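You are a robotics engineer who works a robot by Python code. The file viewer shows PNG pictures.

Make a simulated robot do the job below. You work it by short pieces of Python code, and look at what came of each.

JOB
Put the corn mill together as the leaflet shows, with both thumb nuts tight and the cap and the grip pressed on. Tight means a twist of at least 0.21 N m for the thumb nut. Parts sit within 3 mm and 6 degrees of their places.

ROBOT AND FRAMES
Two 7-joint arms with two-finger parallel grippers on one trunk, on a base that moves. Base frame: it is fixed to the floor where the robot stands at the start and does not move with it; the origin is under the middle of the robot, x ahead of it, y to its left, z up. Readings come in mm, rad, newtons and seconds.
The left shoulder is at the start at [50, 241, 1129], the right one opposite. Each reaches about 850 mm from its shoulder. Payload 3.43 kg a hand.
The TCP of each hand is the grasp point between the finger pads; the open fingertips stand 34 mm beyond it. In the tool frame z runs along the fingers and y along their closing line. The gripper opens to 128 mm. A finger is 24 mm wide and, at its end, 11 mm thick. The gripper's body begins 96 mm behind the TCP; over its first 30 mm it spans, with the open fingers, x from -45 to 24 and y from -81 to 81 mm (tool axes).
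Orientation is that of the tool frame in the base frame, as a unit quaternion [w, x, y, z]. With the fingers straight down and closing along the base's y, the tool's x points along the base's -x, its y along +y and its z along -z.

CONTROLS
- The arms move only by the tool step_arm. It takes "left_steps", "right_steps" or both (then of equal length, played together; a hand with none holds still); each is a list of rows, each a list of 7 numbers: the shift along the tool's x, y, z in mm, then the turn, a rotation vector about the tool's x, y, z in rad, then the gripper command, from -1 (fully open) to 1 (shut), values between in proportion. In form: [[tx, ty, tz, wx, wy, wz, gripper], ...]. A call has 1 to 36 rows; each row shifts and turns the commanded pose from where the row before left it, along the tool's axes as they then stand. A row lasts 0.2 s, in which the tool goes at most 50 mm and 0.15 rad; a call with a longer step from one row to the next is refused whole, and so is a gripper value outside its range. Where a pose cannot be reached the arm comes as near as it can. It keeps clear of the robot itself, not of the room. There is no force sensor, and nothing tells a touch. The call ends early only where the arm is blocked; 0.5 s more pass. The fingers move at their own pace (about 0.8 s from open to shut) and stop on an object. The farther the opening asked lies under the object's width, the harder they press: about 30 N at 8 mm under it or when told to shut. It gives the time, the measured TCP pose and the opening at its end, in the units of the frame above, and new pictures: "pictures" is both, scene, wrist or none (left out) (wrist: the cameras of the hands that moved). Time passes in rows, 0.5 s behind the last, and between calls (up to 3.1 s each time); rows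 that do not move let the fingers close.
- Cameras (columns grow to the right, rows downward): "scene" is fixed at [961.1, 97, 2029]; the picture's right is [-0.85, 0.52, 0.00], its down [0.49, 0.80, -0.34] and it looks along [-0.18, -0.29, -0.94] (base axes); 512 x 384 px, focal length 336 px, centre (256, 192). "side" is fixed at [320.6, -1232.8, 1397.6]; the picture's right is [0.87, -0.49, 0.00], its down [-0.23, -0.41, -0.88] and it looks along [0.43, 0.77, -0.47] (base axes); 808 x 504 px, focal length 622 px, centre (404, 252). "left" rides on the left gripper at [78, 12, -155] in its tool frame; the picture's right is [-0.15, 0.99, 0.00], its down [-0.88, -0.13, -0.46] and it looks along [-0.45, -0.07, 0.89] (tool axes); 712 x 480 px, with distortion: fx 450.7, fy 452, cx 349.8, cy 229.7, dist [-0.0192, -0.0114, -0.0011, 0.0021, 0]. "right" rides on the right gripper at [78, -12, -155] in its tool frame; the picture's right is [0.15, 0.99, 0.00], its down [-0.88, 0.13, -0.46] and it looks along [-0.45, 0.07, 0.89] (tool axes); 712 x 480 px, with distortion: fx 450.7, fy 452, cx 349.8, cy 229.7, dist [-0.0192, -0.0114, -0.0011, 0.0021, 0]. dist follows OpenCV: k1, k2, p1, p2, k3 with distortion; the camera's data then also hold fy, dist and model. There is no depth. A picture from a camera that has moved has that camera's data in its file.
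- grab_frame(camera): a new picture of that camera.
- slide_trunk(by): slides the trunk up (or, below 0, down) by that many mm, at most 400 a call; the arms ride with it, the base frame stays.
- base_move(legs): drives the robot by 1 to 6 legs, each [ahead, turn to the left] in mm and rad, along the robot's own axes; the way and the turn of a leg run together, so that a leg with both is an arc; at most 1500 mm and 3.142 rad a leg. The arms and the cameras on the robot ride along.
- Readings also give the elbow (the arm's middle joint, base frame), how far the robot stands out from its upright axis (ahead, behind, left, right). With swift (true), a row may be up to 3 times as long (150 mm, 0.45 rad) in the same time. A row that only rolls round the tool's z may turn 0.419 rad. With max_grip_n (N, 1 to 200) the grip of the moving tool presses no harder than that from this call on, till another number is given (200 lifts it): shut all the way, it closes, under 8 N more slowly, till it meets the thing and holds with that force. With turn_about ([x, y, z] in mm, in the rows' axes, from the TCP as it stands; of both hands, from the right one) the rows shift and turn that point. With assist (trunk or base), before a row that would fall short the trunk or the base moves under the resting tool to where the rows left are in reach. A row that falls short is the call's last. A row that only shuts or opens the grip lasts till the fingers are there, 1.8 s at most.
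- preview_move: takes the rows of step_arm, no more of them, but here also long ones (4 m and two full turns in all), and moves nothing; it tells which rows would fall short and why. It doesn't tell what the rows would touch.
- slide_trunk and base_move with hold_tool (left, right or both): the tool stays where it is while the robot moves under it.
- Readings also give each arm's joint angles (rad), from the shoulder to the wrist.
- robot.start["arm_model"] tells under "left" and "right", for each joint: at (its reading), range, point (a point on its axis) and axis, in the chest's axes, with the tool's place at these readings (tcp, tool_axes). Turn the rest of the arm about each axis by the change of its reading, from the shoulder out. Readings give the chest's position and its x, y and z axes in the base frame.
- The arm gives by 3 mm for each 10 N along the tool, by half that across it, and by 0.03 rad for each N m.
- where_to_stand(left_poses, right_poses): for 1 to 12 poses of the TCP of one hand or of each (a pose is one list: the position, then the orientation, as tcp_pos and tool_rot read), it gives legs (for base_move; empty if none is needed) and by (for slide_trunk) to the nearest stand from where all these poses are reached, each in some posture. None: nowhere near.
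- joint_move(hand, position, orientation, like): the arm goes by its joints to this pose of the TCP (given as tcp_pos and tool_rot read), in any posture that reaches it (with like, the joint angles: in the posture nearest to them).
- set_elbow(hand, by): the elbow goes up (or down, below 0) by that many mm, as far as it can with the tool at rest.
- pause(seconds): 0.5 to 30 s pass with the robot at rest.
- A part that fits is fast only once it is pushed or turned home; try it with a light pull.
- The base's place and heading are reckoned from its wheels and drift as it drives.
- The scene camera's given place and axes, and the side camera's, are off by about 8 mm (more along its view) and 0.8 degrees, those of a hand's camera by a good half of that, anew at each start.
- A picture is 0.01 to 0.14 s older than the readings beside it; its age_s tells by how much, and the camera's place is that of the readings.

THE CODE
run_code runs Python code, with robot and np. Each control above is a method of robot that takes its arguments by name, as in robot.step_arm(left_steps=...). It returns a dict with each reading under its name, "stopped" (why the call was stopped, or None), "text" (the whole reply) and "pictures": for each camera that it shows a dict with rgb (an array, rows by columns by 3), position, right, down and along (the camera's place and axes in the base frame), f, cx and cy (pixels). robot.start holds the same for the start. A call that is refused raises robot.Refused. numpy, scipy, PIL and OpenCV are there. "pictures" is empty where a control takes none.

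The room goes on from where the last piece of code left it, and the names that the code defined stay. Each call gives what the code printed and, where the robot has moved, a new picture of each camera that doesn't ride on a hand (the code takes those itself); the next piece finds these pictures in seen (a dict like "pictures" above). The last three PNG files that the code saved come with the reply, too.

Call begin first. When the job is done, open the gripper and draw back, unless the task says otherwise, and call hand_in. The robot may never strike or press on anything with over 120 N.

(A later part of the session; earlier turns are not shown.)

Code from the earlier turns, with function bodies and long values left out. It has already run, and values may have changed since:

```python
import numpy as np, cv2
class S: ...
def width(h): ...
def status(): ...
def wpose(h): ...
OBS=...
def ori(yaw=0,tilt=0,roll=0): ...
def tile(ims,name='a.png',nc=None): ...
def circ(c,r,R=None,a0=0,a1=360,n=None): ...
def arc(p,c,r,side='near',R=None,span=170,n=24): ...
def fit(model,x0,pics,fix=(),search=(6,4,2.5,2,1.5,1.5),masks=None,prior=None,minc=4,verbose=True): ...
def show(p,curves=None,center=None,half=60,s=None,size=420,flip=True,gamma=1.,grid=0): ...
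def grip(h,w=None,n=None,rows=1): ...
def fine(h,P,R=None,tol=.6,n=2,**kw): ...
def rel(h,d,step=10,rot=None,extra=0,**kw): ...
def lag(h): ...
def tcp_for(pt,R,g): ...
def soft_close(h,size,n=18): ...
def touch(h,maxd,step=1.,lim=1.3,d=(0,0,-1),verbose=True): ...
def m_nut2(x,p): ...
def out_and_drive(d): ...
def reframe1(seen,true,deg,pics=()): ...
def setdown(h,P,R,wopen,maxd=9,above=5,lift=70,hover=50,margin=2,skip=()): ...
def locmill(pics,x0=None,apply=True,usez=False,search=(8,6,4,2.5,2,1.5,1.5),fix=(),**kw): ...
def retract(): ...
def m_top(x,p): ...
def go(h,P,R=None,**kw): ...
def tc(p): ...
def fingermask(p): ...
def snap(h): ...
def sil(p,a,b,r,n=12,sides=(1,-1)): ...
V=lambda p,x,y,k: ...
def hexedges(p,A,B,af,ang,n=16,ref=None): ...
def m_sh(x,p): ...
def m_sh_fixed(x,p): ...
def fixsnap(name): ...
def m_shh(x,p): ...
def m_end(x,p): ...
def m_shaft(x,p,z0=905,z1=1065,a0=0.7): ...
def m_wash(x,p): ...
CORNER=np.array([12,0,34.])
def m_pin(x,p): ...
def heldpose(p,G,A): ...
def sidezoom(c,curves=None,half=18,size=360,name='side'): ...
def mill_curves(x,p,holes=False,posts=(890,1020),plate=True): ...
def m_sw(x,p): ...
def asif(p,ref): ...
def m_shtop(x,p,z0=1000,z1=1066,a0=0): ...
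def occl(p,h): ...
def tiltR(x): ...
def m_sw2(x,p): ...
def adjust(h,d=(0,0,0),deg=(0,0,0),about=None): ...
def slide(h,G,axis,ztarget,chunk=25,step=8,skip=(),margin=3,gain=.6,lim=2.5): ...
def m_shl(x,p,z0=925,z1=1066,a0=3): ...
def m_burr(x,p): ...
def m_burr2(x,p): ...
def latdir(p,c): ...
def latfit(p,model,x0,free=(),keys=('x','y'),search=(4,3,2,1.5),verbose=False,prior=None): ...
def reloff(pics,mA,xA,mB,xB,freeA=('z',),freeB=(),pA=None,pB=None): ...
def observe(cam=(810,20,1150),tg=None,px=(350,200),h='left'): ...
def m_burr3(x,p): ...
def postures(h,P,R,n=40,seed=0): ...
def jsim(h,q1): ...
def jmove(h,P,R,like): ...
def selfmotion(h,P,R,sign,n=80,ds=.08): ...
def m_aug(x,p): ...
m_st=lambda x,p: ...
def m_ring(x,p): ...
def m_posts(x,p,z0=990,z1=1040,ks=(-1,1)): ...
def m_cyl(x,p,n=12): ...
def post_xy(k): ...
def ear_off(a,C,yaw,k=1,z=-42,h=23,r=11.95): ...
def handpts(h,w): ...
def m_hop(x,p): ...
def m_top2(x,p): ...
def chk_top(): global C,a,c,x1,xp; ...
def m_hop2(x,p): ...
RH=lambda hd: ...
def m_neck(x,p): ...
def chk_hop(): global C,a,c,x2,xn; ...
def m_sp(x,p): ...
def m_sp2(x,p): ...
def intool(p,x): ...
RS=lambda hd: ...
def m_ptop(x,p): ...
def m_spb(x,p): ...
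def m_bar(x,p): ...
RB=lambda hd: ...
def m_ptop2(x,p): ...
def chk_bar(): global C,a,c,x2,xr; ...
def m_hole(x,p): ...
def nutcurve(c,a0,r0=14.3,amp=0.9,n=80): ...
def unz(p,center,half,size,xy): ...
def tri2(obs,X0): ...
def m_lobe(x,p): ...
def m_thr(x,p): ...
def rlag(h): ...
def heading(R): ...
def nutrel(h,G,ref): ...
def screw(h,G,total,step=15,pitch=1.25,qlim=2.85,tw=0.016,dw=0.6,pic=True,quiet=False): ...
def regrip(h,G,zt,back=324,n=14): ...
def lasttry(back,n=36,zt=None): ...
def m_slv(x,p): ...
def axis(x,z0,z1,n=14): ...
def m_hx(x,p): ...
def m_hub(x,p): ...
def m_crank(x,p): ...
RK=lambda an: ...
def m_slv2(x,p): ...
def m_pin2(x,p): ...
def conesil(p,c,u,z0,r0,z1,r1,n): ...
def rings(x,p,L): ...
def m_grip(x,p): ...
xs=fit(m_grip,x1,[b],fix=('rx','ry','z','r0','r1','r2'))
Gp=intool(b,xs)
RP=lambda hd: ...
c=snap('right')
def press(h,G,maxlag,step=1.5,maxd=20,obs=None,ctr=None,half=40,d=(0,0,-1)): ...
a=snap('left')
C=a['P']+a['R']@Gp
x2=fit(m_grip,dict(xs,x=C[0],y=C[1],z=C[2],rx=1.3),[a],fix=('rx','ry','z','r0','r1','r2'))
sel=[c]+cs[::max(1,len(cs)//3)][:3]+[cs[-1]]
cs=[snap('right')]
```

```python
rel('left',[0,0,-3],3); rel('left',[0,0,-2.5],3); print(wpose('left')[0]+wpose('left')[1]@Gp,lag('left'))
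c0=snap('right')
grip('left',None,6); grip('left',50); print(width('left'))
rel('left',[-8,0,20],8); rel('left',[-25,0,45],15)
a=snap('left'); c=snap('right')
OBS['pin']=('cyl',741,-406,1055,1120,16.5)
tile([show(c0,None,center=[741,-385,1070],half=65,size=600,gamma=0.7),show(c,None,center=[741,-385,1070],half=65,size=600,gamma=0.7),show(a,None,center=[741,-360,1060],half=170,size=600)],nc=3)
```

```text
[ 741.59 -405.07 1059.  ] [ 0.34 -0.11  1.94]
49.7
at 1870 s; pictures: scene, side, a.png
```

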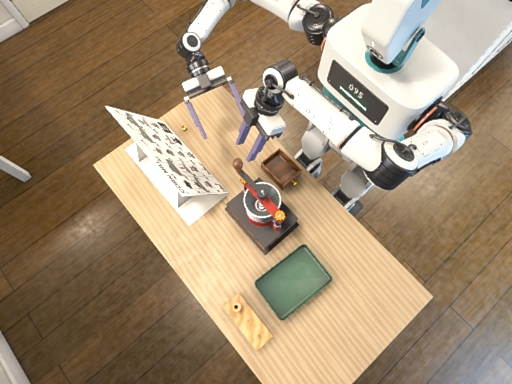

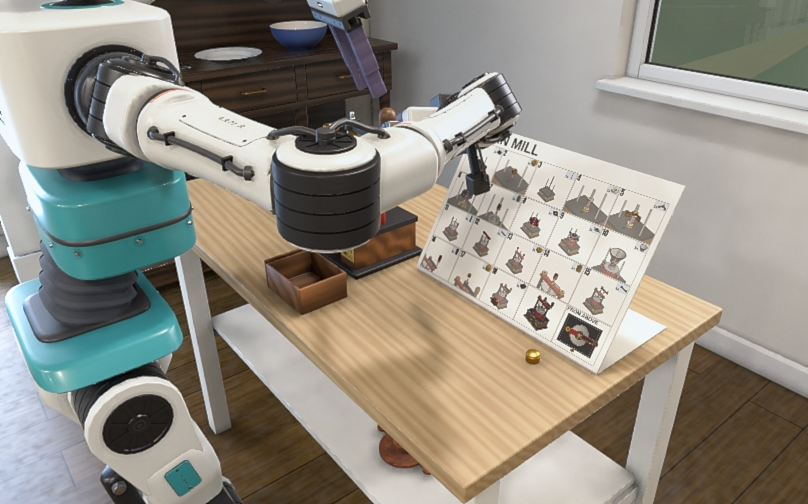

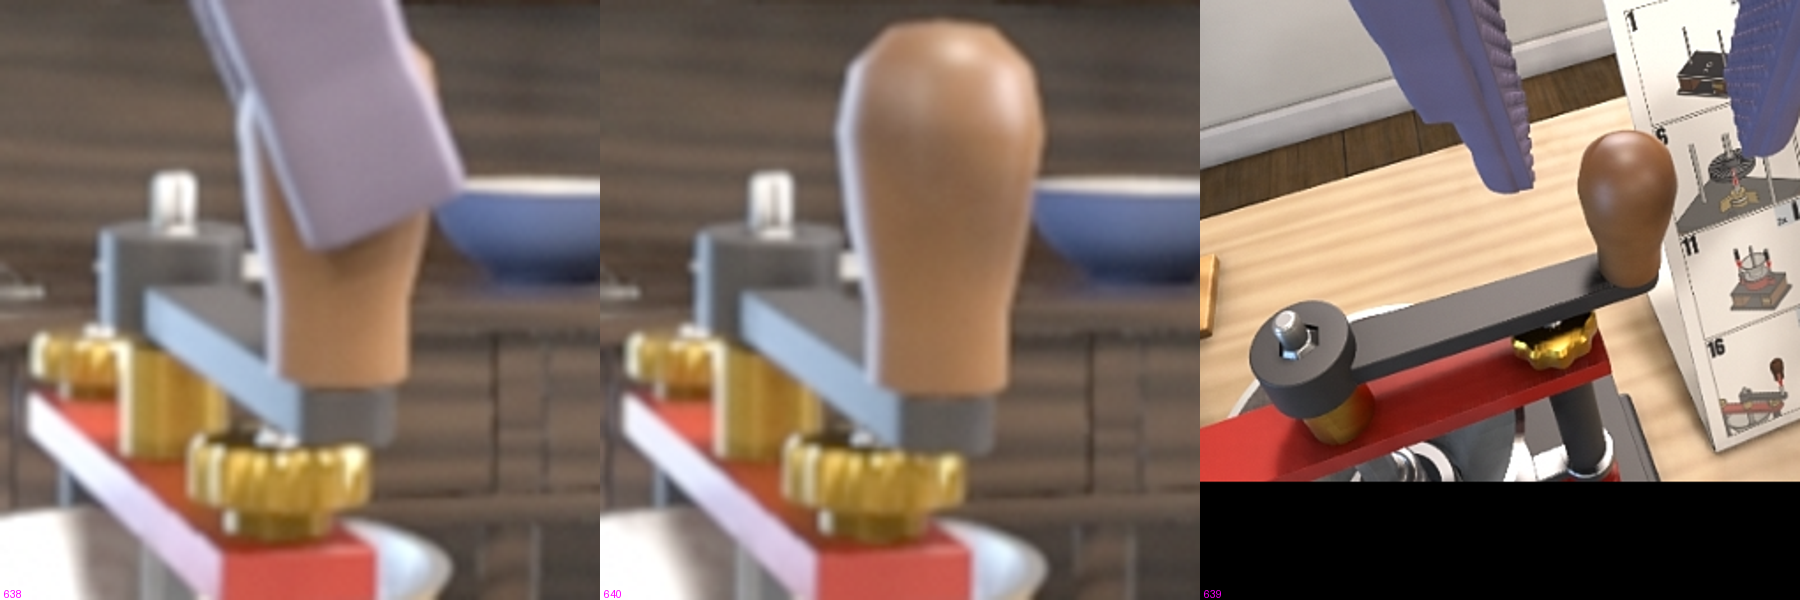

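```python
Rk=ori(-89.2,0); Pk=np.array([739.5,-296.0,1072+17.6])
go('left',[720,-330,1190],ori(-50,10),margin=10)
go('left',Pk+[0,0,55],Rk,margin=5); grip('left',46)
go('left',Pk+[0,0,22],Rk,margin=3,step=12); fine('left',Pk+[0,0,22],Rk,n=1,margin=3)
a=snap('left')
def m_hub3(x,p):
    c=np.array([x['x'],x['y'],x['z']]); return [circ(c,14.6,np.eye(3),n=40)]
x1=fit(m_hub3,dict(x=739.5,y=-296,z=1072.5),[a],fix=('z',))
Pk[:2]=[x1['x'],x1['y']]
go('left',Pk,Rk,margin=2,step=8); fine('left',Pk,Rk,n=1,margin=2)
a=snap('left'); x1=fit(m_hub3,x1,[a],fix=('z',)); g=intool(a,x1); print(g)
c=snap('right')
tile([show(a,m_hub3(x1,a),center=[739,-296,1070],half=90,size=600),show(c,None,center=[739,-296,1062],half=45,size=600,gamma=0.7)])
```

```text
x=739.10 y=-298.99 z=1072.50 | inl 33/40 rms 0.37
x=738.26 y=-298.52 z=1072.50 | inl 30/40 rms 0.46
[ 0.41 -1.92 17.82]
at 1880 s; pictures: scene, side, a.png
```

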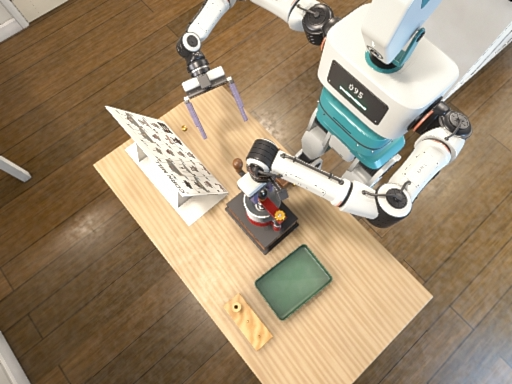

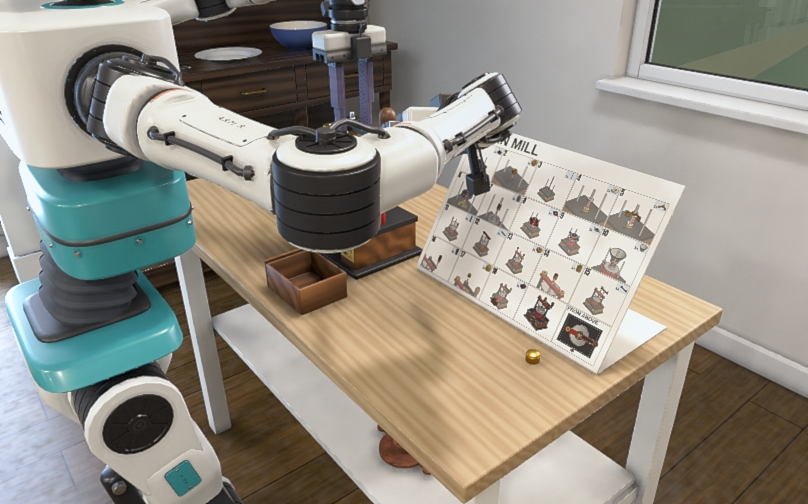

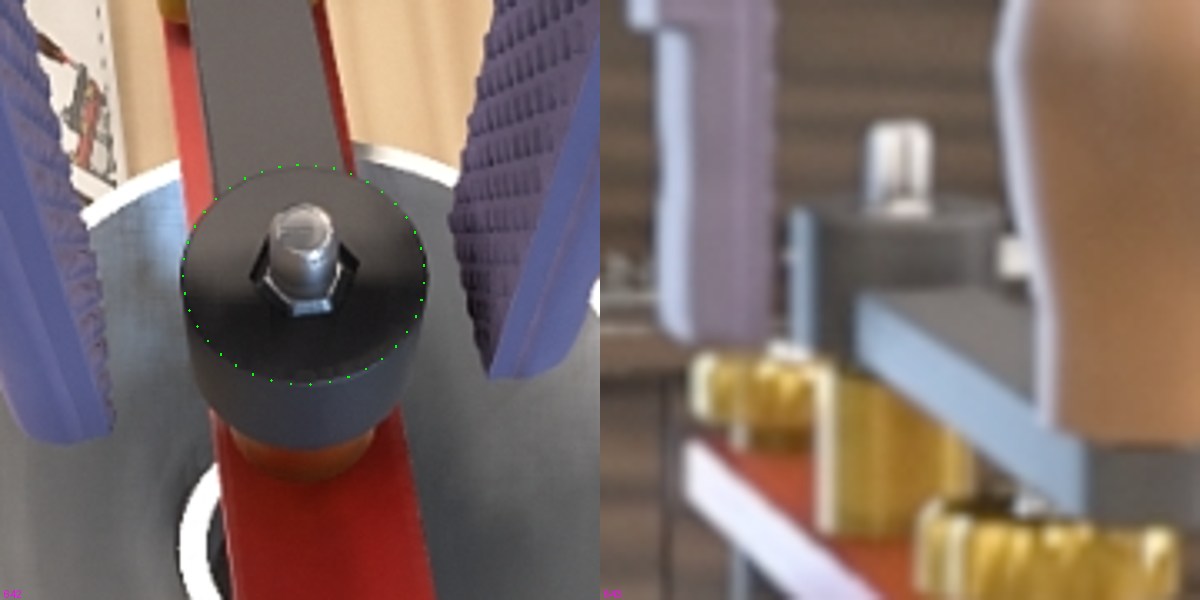

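```python
rel('left',a['R']@np.array([0.3,g[1],0]),3)
soft_close('left',30,25); print(width('left'),lag('left'))
c0=snap('right')
r=touch('left',7,1.0,lim=2.5)
c1=snap('right')
rel('left',[0,0,2.3],2)
grip('left',None,6); grip('left',46); print(width('left'))
rel('left',[0,0,20],8); rel('left',[0,0,45],15)
a=snap('left'); c=snap('right')
tile([show(p,None,center=[739,-296,1062],half=45,size=500,gamma=0.7) for p in (c0,c1,c)]+[show(a,None,center=[739,-320,1070],half=110,size=500)],nc=4)
```

```text
30.6 [ 2.09 -0.22  0.91]
touch [(1.0, 0.4), (2.0, 1.3), (3.0, 0.3), (4.0, 0.8), (5.0, 1.7), (6.0, 3.0)] HIT pos [ 738.86 -300.05 1087.5 ]
45.7
at 1890 s; pictures: scene, side, a.png
```

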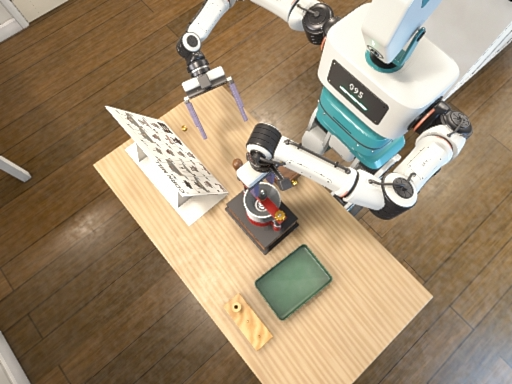

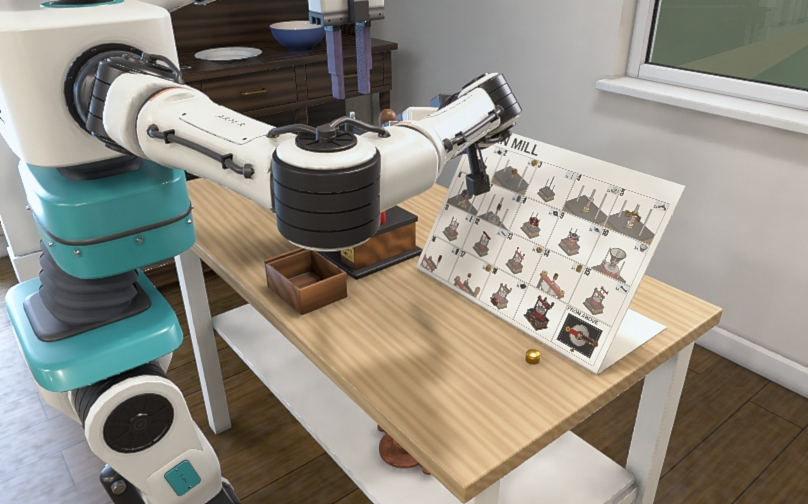

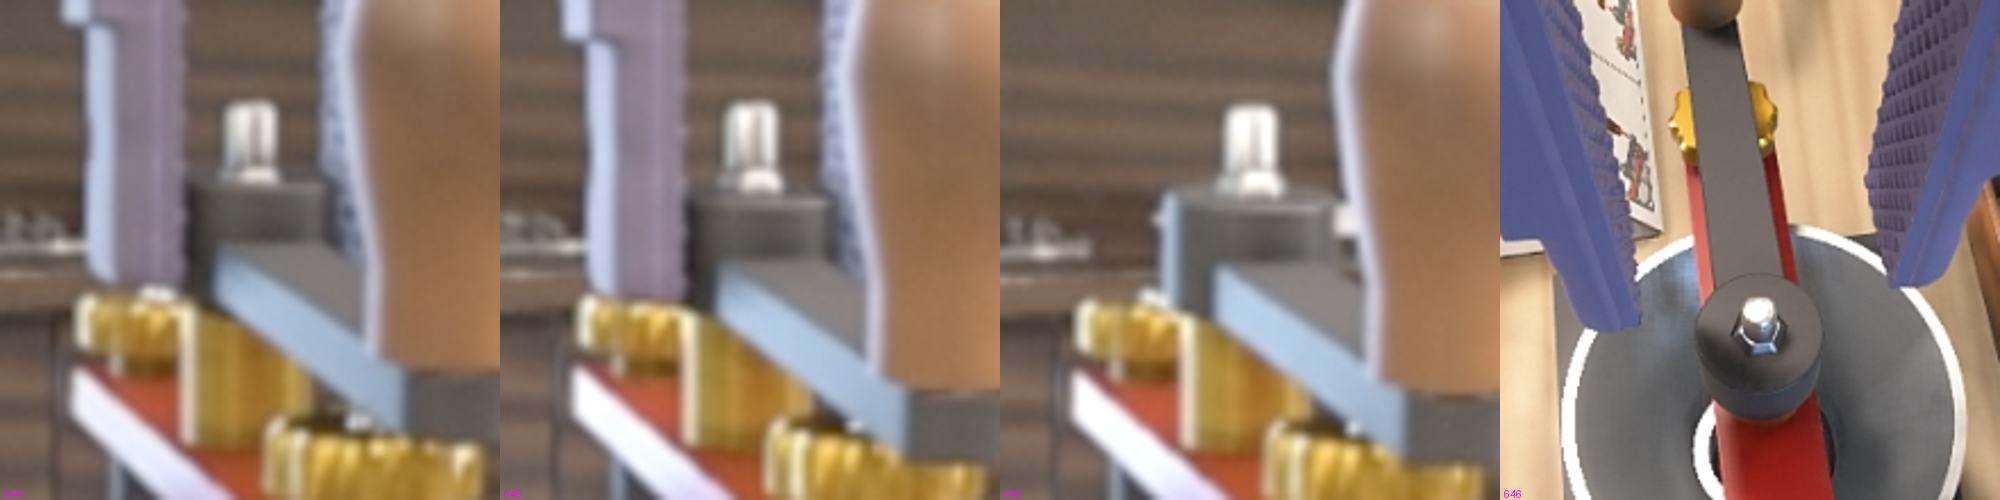

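```python
go('left',[740,-170,1170],ori(-85,20)); grip('left',128)
c=observe(cam=(700,40,1100),tg=np.array([739,-296,1070.]),px=(350,170),h='left')
go('right',[650,-640,1050],ori(45,35)); grip('right',70)
go('right',[680,-800,900],ori(20,35)); CP=[snap('right')]
go('right',[700,-770,880],ori(-15,25)); CP.append(snap('right')); status()
tile([show(p,None,center=[735,-785,810],half=45,size=600) for p in CP]+[show(c,None,center=[739,-296,1060],half=70,size=600)])
```

```text
left [832.0, 54.2, 1109.1] [0.372, 0.519, 0.662, -0.393] w 127.9 q [1.159, 1.178, -1.103, 1.705, 2.445, -1.087, -1.047] el [540.3, 394.5, 1177.4]
right [797.4, -588.7, 879.8] [0.213, 0.14, 0.966, -0.034] w 70.6 q [0.944, 1.445, -1.325, 1.915, 0.997, -0.956, 0.932] el [443.6, -674.9, 1194.5]
base [350.5, -124.3, -0.017] chest [352.6, -123.8, 1224.8] trunk [-394.0, 7.0] out [556.0, 280.0, 587.0, 607.0] t 1907.7
at 1908 s; pictures: scene, side, a.png
```

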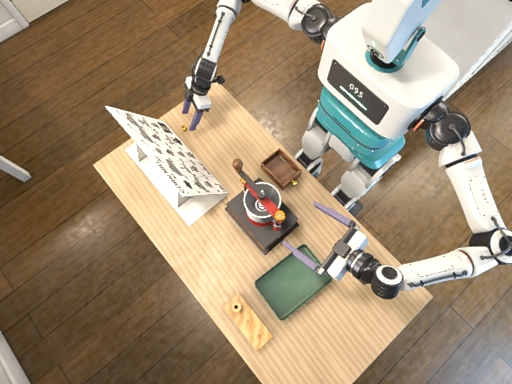

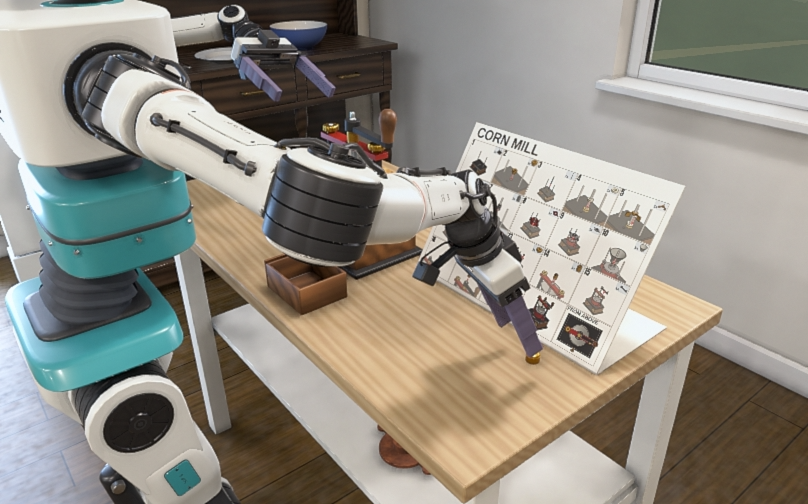

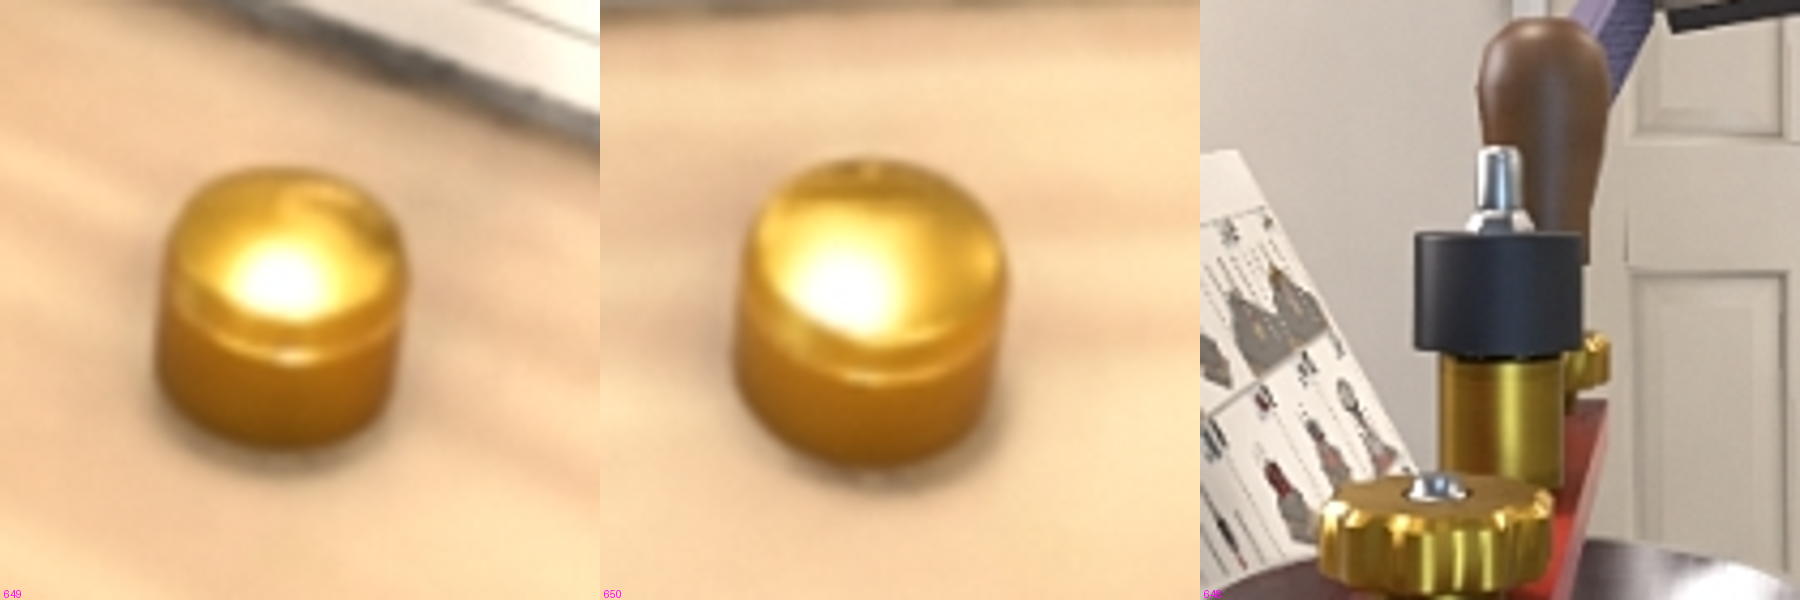

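```python
def m_cap(x,p):
    Q=tiltR(x); c=np.array([x['x'],x['y'],x['z']]); u=Q[:,2]
    return [arc(p,c+u*0.3,x['r'],'near',Q,span=150,n=18)]+sil(p,c+u*1,c+u*11,x['r'],10)
xc=fit(m_cap,dict(x=735,y=-785,z=801.3,r=11,rx=0,ry=0),CP,fix=('rx','ry'))
im=[show(p,m_cap(xc,p)+rings(xc,p,[(13,11),(19,3)]),center=[735,-785,810],half=45,size=600) for p in CP]
tile(im)
```

```text
x=736.02 y=-783.49 z=800.19 r=10.86 rx=0.00 ry=0.00 | inl 76/76 rms 0.24
at 1908 s; pictures: a.png
```

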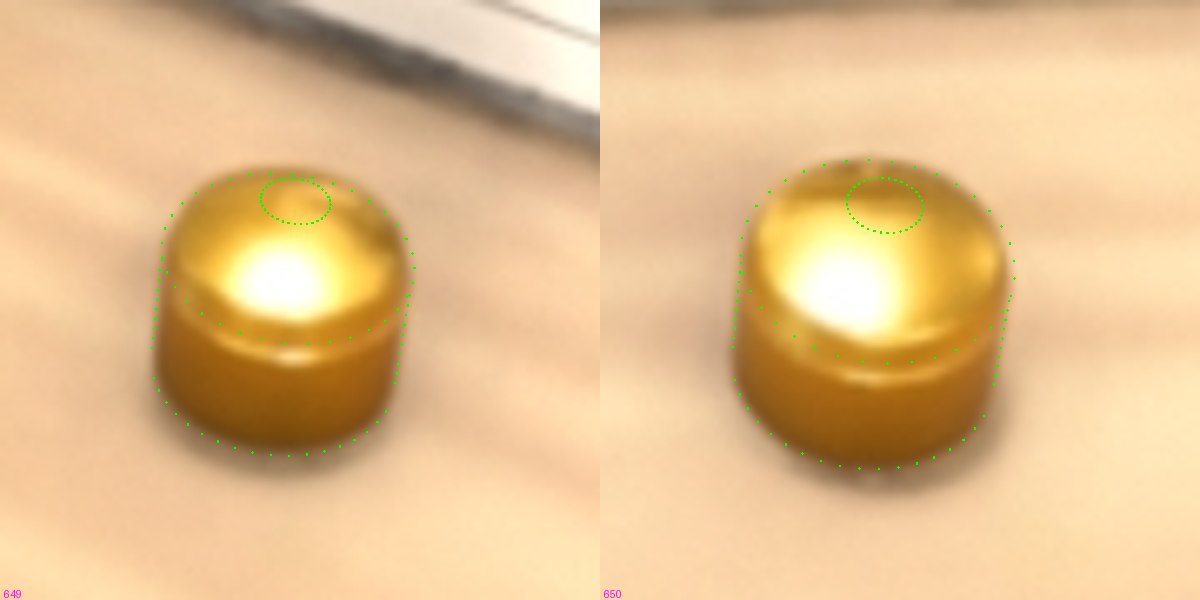

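```python
OBS.pop('cap')
Rc=ori(0,10); Pc=tcp_for([736-9,-783.5,801.2],Rc,CORNER)
grip('right',38); print(width('right'))
go('right',Pc+[-4,0,28],Rc,margin=3)
go('right',Pc+[0,0,3],Rc,margin=1,step=8); fine('right',Pc+[0,0,3],Rc,n=1,margin=1)
a=snap('right'); x1=fit(m_cap,xc,[a],fix=('rx','ry','z','r')); g=intool(a,x1); print(g)
x1b=fit(m_cap,xc,[a]+CP,fix=('rx','ry','r'))
tile([show(a,m_cap(x1,a),center=[736,-783,810],half=90,size=700)])
print('corner z',(a['P']+a['R']@np.array(CORNER)))
```

```text
39.8
x=735.72 y=-783.65 z=800.19 r=10.86 rx=0.00 ry=0.00 | inl 38/38 rms 0.26
[ 5.22  0.08 39.56]
x=735.84 y=-783.56 z=800.26 r=10.86 rx=0.00 ry=0.00 | inl 113/114 rms 0.30
corner z [ 728.05 -783.75  804.45]
at 1914 s; pictures: scene, side, a.png
```

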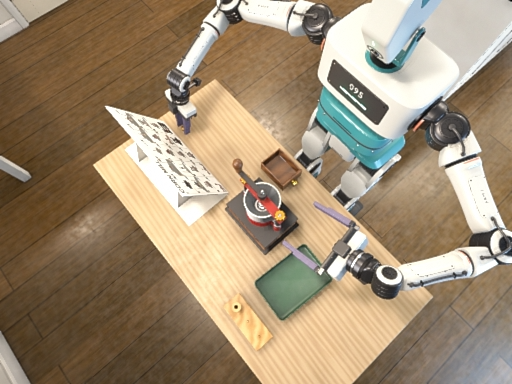

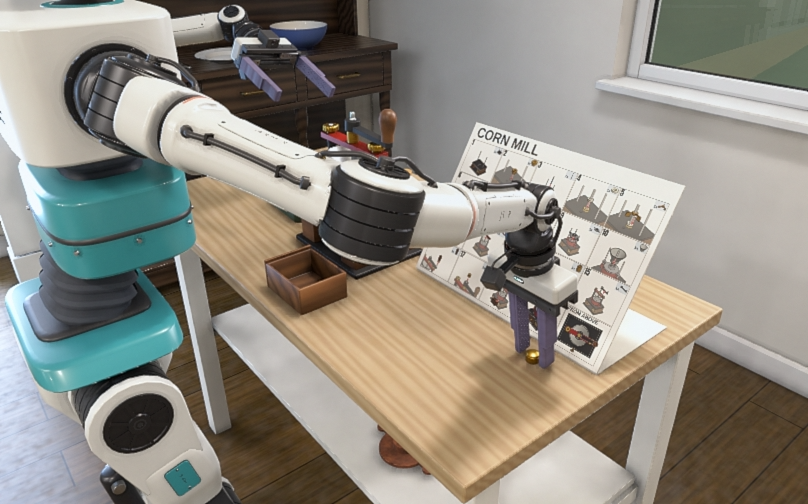

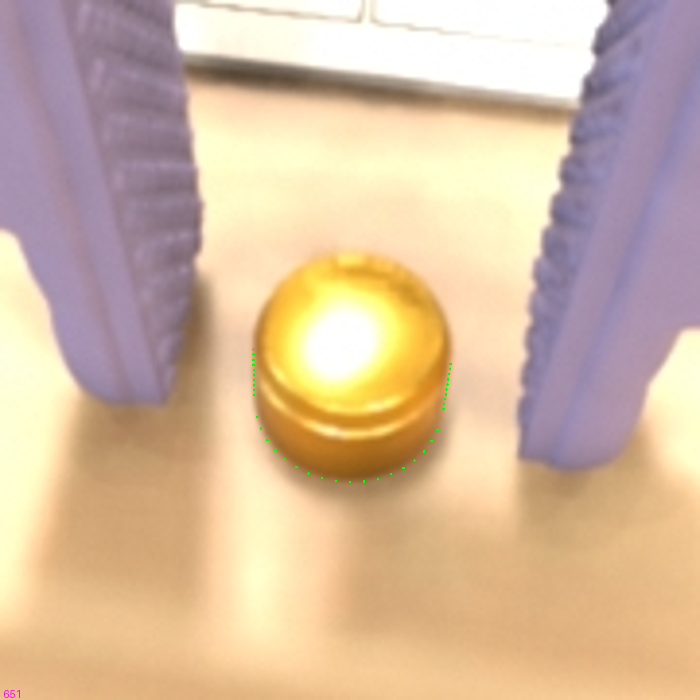

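```python
rel('right',[-0.8,0,-3.4],3); print(lag('right'),(wpose('right')[0]+wpose('right')[1]@np.array(CORNER)))
soft_close('right',22,30); print(width('right'))
b=snap('right'); xs=fit(m_cap,x1,[b],fix=('rx','ry','z','r')); Gc=intool(b,xs); Rg=b['R']; print(Gc)
rel('right',[0,0,15],5); rel('right',[-10,0,45],15)
a2=snap('right'); C=a2['P']+a2['R']@Gc
x2=fit(m_cap,dict(xs,x=C[0],y=C[1],z=C[2]),[a2],fix=('rx','ry','z','r')); print(intool(a2,x2),width('right'))
tile([show(b,m_cap(xs,b),center=[736,-783,808],half=60,size=600),show(a2,m_cap(x2,a2),center=C+[0,0,8],half=60,size=600)])
```

```text
[ 0.14 -0.97  0.95] [ 726.53 -784.32  801.72]
20.7
x=736.40 y=-784.02 z=800.19 r=10.86 rx=0.00 ry=0.00 | inl 14/38 rms 0.18
[ 2.97  0.12 37.19]
x=725.17 y=-783.18 z=858.84 r=10.86 rx=0.00 ry=0.00 | inl 14/38 rms 0.14
[ 2.89  0.13 37.2 ] 20.7
at 1921 s; pictures: scene, side, a.png
```

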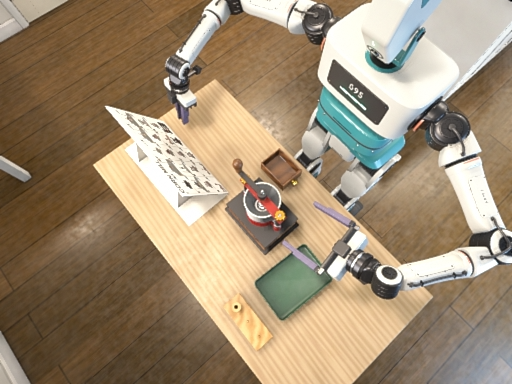

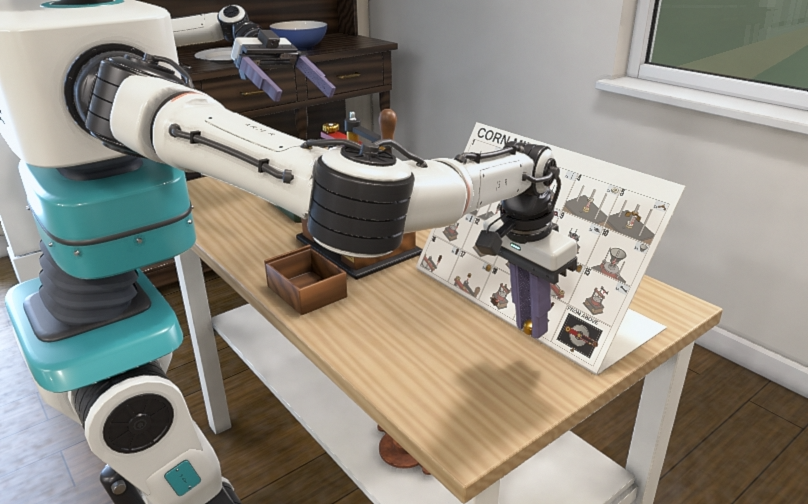

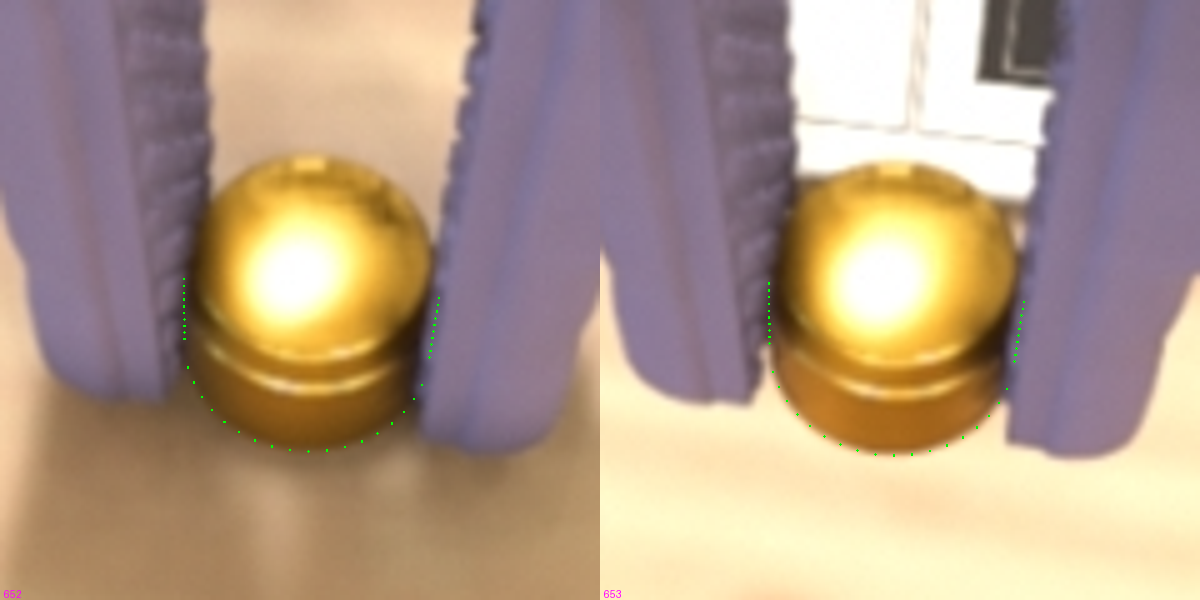

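```python
Rc=Rg
go('right',tcp_for([690,-750,1000],Rc,Gc),Rc)
go('right',tcp_for([700,-560,1140],Rc,Gc),Rc)
go('right',tcp_for([715,-330,1160],Rc,Gc),Rc,margin=10)
go('right',tcp_for([738.5,-297.5,1135],Rc,Gc),Rc,margin=5); c0=snap('left'); C0=wpose('right')[0]+wpose('right')[1]@Gc
go('right',tcp_for([738.5,-297.5,1106],Rc,Gc),Rc,margin=5,step=12); fine('right',tcp_for([738.5,-297.5,1106],Rc,Gc),Rc,n=1,margin=5)
a=snap('right'); c=snap('left'); C=a['P']+a['R']@Gc; print(C); status()
x2=fit(m_cap,dict(xs,x=C[0],y=C[1],z=C[2]),[a],fix=('rx','ry','z','r')); print(intool(a,x2))
tile([show(c0,None,center=C0,half=35,size=600,gamma=0.7),show(a,m_cap(x2,a)+axis(x2,1050,1105),center=C-[0,0,15],half=60,size=600),show(c,m_cap(x2,c)+axis(x2,1055,1105),center=C-[0,0,10],half=45,size=600)])
```

```text
[ 738.24 -297.19 1106.13]
left [832.0, 54.3, 1109.0] [0.372, 0.519, 0.662, -0.393] w 127.9 q [1.152, 1.176, -1.087, 1.705, 2.44, -1.093, -1.038] el [541.5, 394.2, 1176.5]
right [843.3, -118.4, 1142.8] [0.089, 0.012, 0.996, 0.001] w 20.7 q [1.892, 0.136, -1.511, 1.377, 1.696, -1.674, 1.258] el [690.5, -393.9, 1321.5]
base [350.5, -124.3, -0.017] chest [353.2, -122.8, 1223.1] trunk [-394.0, 7.0] out [556.0, 280.0, 587.0, 322.0] t 1930.3
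x=738.30 y=-297.20 z=1106.13 r=10.86 rx=0.00 ry=0.00 | inl 13/38 rms 0.13
[ 2.92  0.11 37.2 ]
at 1930 s; pictures: scene, side, a.png
```

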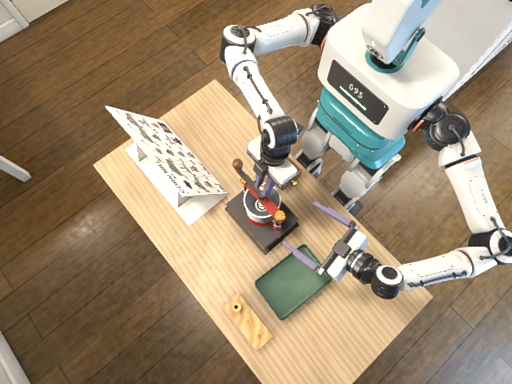

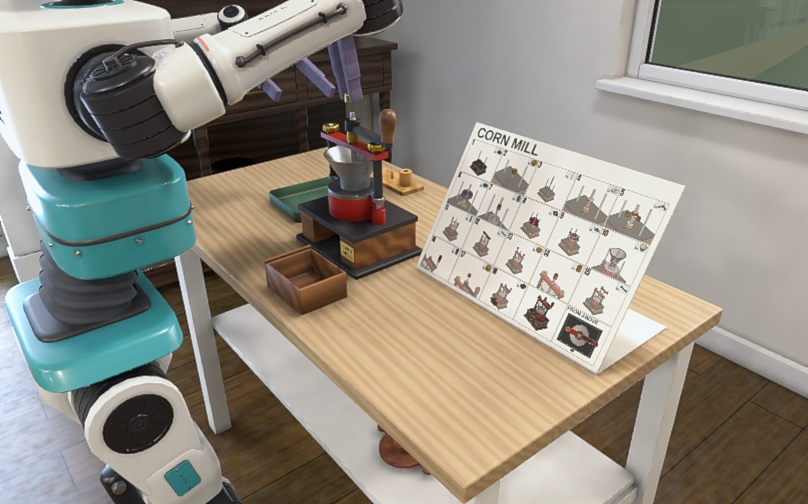

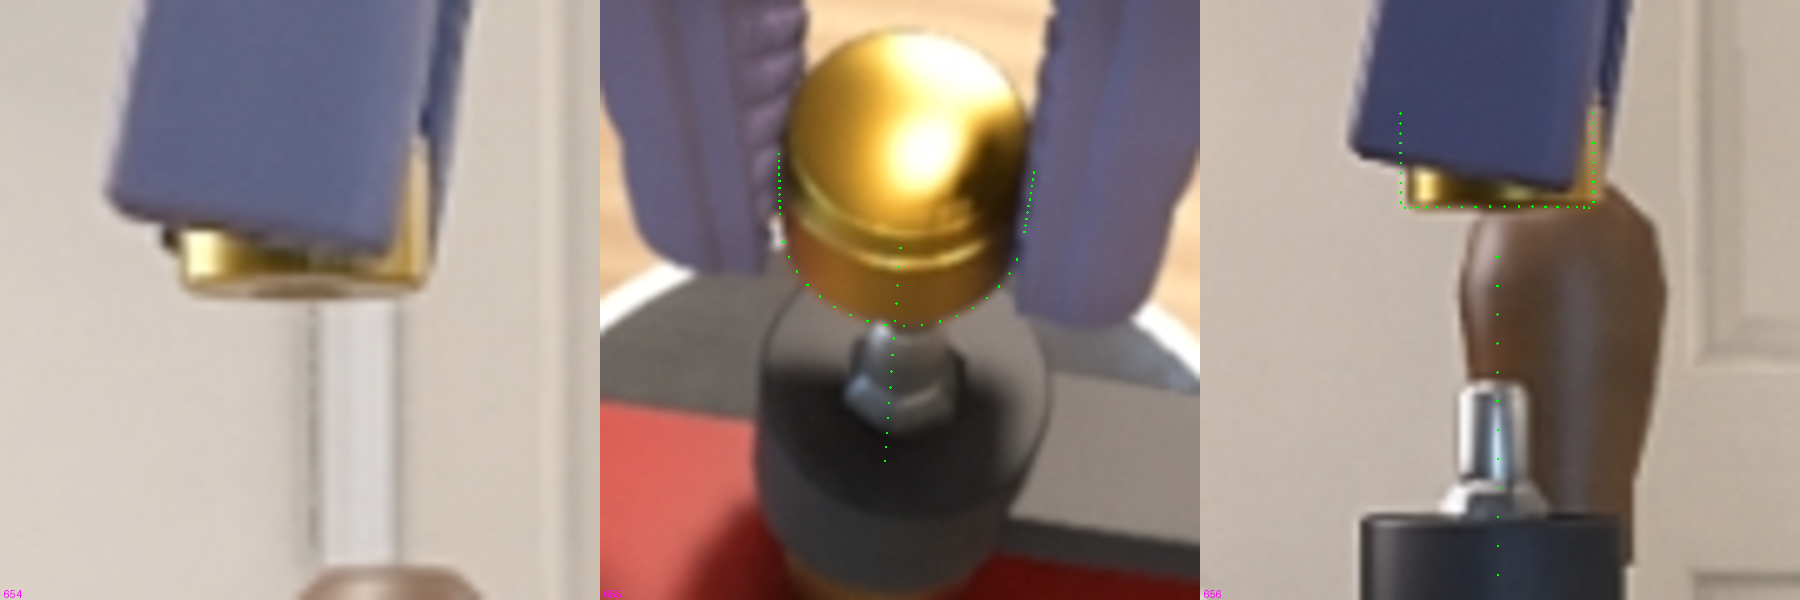

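```python
rel('right',[1.65,-1.1,-16.5],5)
a=snap('right'); c=snap('left'); C=a['P']+a['R']@Gc; print(C)
x2=fit(m_cap,dict(xs,x=C[0],y=C[1],z=C[2]),[a],fix=('rx','ry','z','r')); print(intool(a,x2))
xh=fit(lambda x,p:[arc(p,np.array([x['x'],x['y'],x['z']]),14.7,'near',np.eye(3),span=170,n=24)]+sil(p,np.array([x['x'],x['y'],x['z']-18]),np.array([x['x'],x['y'],x['z']-2]),14.9,10),dict(x=C[0],y=C[1],z=1070.5),[a],fix=('z',)); print(xh['x']-x2['x'],xh['y']-x2['y'])
tile([show(a,m_cap(x2,a)+axis(x2,1050,1090),center=C-[0,0,8],half=60,size=700),show(c,None,center=C-[0,0,5],half=35,size=700)])
```

```text
[ 739.94 -298.28 1089.81]
x=739.77 y=-298.19 z=1089.81 r=10.86 rx=0.00 ry=0.00 | inl 15/38 rms 0.28
[ 3.14  0.21 37.16]
x=740.68 y=-298.02 z=1070.50 | inl 31/44 rms 0.44
0.9146006989997204 0.16358330074967853
at 1932 s; pictures: scene, side, a.png
```

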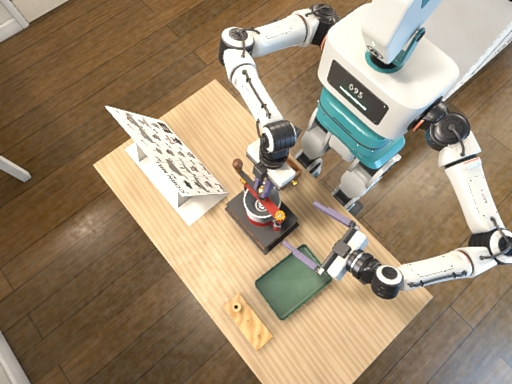

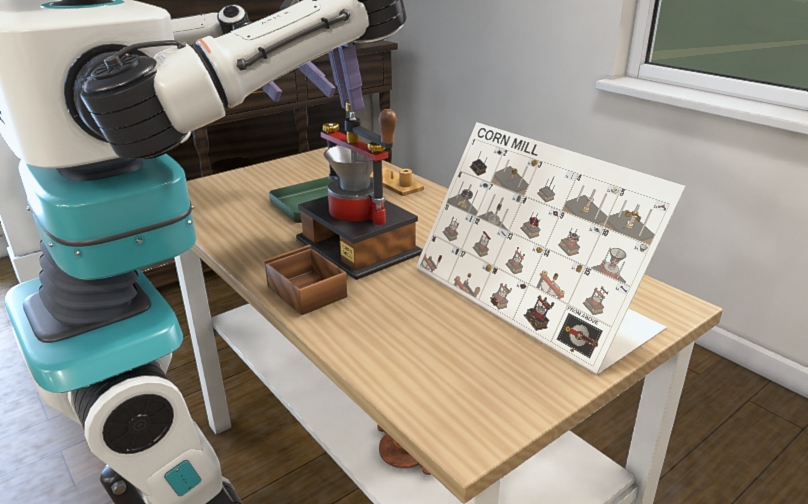

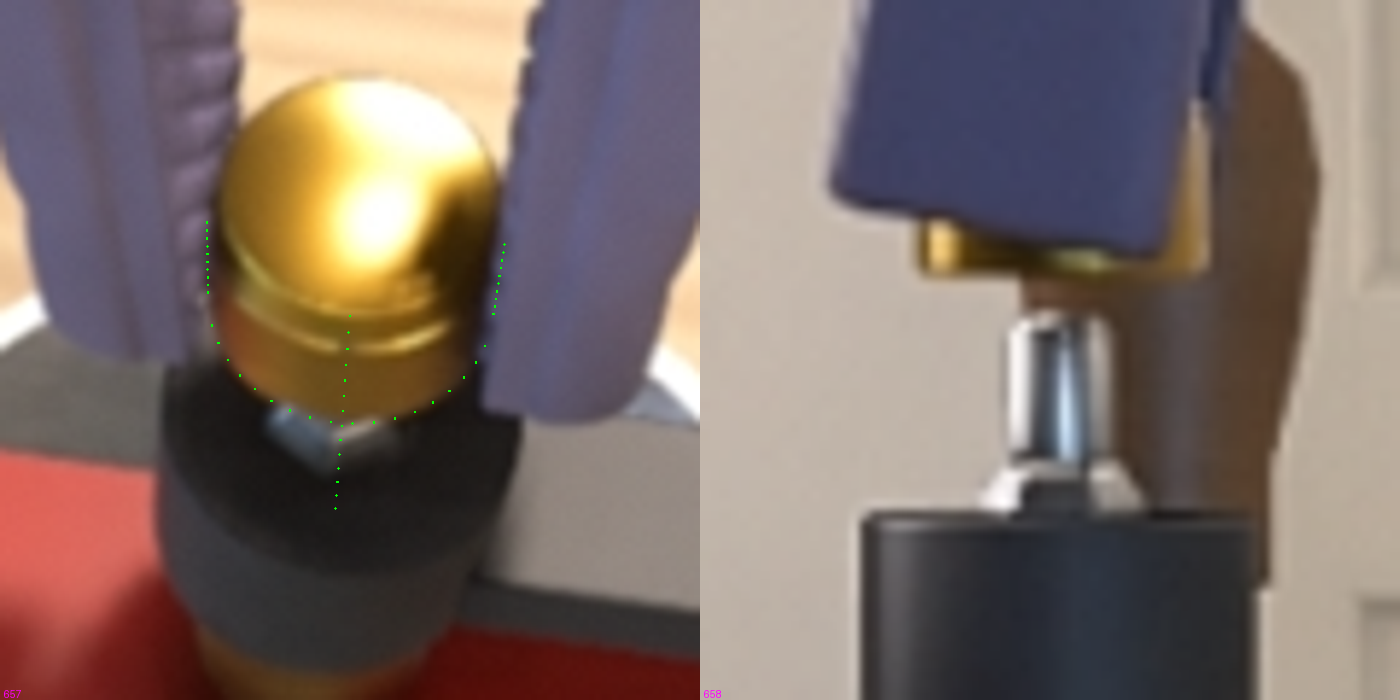

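```python
rel('right',[0.3,0.25,0],3)
r=touch('right',18,1.0,lim=2.2)
a=snap('right'); c=snap('left'); C=a['P']+a['R']@Gc; print(C,lag('right'))
x2=fit(m_cap,dict(xs,x=C[0],y=C[1],z=C[2]),[a],fix=('rx','ry','z','r')); print(intool(a,x2))
tile([show(a,m_cap(x2,a),center=C,half=60,size=700),show(c,None,center=[739,-297,1080],half=35,size=700)])
```

```text
touch [(1.0, 0.1), (2.0, -0.5), (3.0, -0.6), (4.0, -0.5), (5.0, -0.9), (6.0, -0.7), (7.0, -1.3), (8.0, -0.9), (9.0, -1.5), (10.0, -0.7), (11.0, -0.5), (12.0, -0.3), (13.0, -0.8), (14.0, 0.5), (15.0, 1.3), (16.0, 2.2)] HIT pos [ 736.   -299.37 1112.94]
[ 739.78 -299.13 1075.88] [-0.75 -0.79  2.32]
x=739.55 y=-299.04 z=1075.88 r=10.86 rx=0.00 ry=0.00 | inl 14/38 rms 0.20
[ 3.2   0.2  37.15]
at 1940 s; pictures: scene, side, a.png
```

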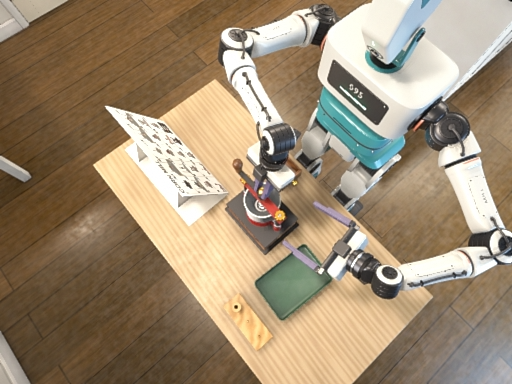

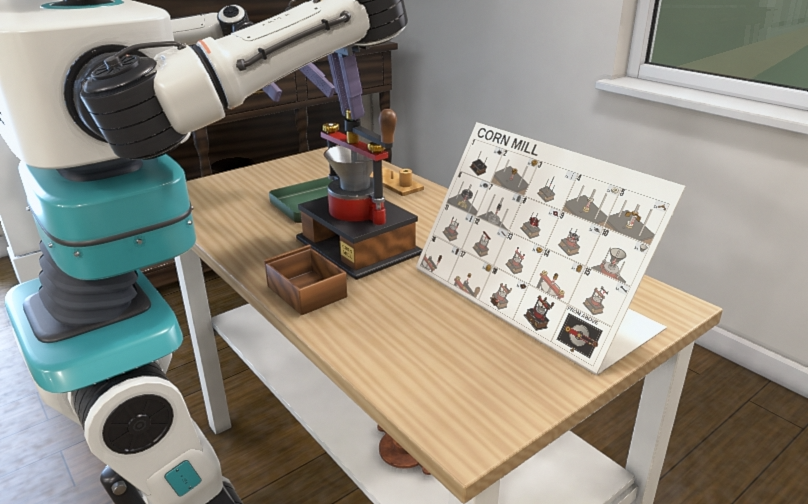

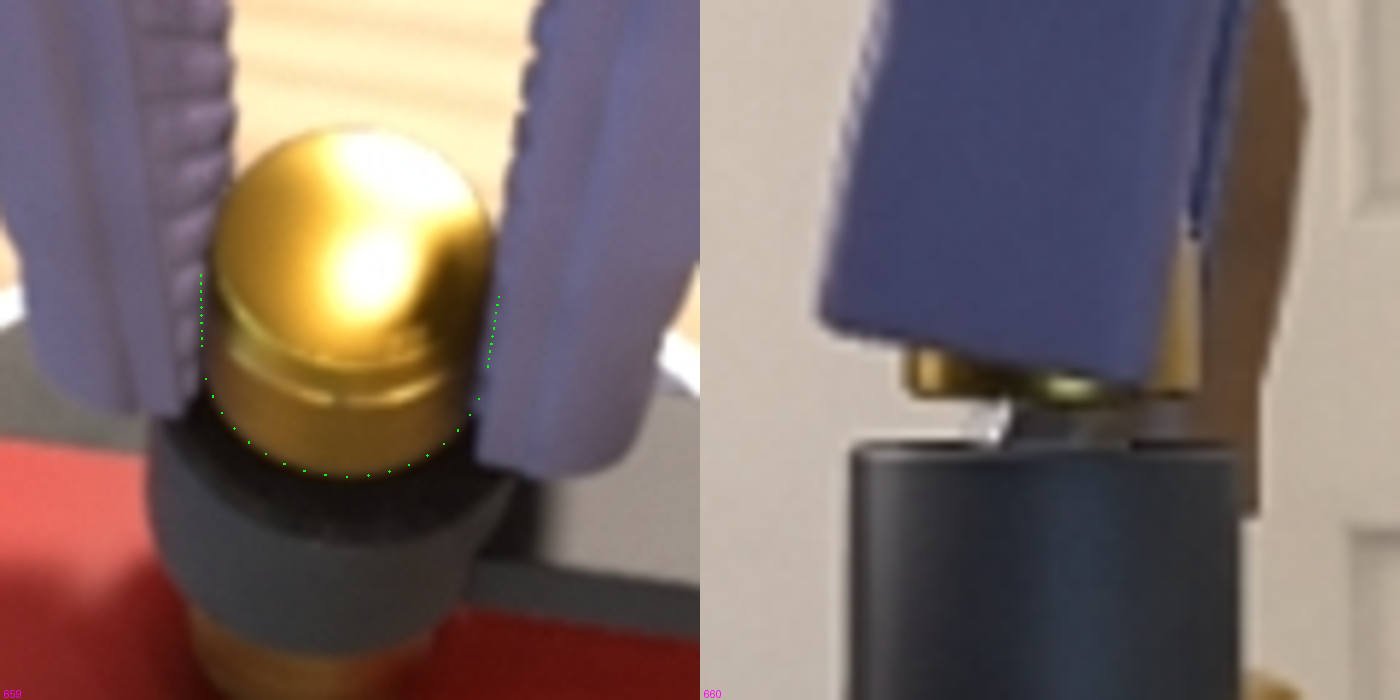

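```python
cs,done=press('right',Gc,8.0,obs='left')
a=snap('right'); C=a['P']+a['R']@Gc
x2=fit(m_cap,dict(xs,x=C[0],y=C[1],z=C[2]),[a],fix=('rx','ry','z','r')); print(intool(a,x2))
tile([show(p,None,center=[739,-297,1076],half=30,size=450) for p in [c]+cs][-6:],nc=3)
```

```text
1.5 [ 739.7 -299.1 1075.8] lag [-0.8 -0.9  3.8] w 20.6
3.0 [ 739.7 -298.9 1076.1] lag [-1.  -0.7  5.5] w 20.7
4.5 [ 739.6 -298.9 1075.8] lag [-1.  -0.7  6.8] w 20.6
6.0 [ 739.8 -299.  1075.7] lag [-1.  -0.9  8.2] w 20.7
x=739.75 y=-298.88 z=1075.92 r=10.86 rx=0.00 ry=0.00 | inl 14/38 rms 0.19
[ 3.16  0.26 37.15]
at 1941 s; pictures: scene, side, a.png
```

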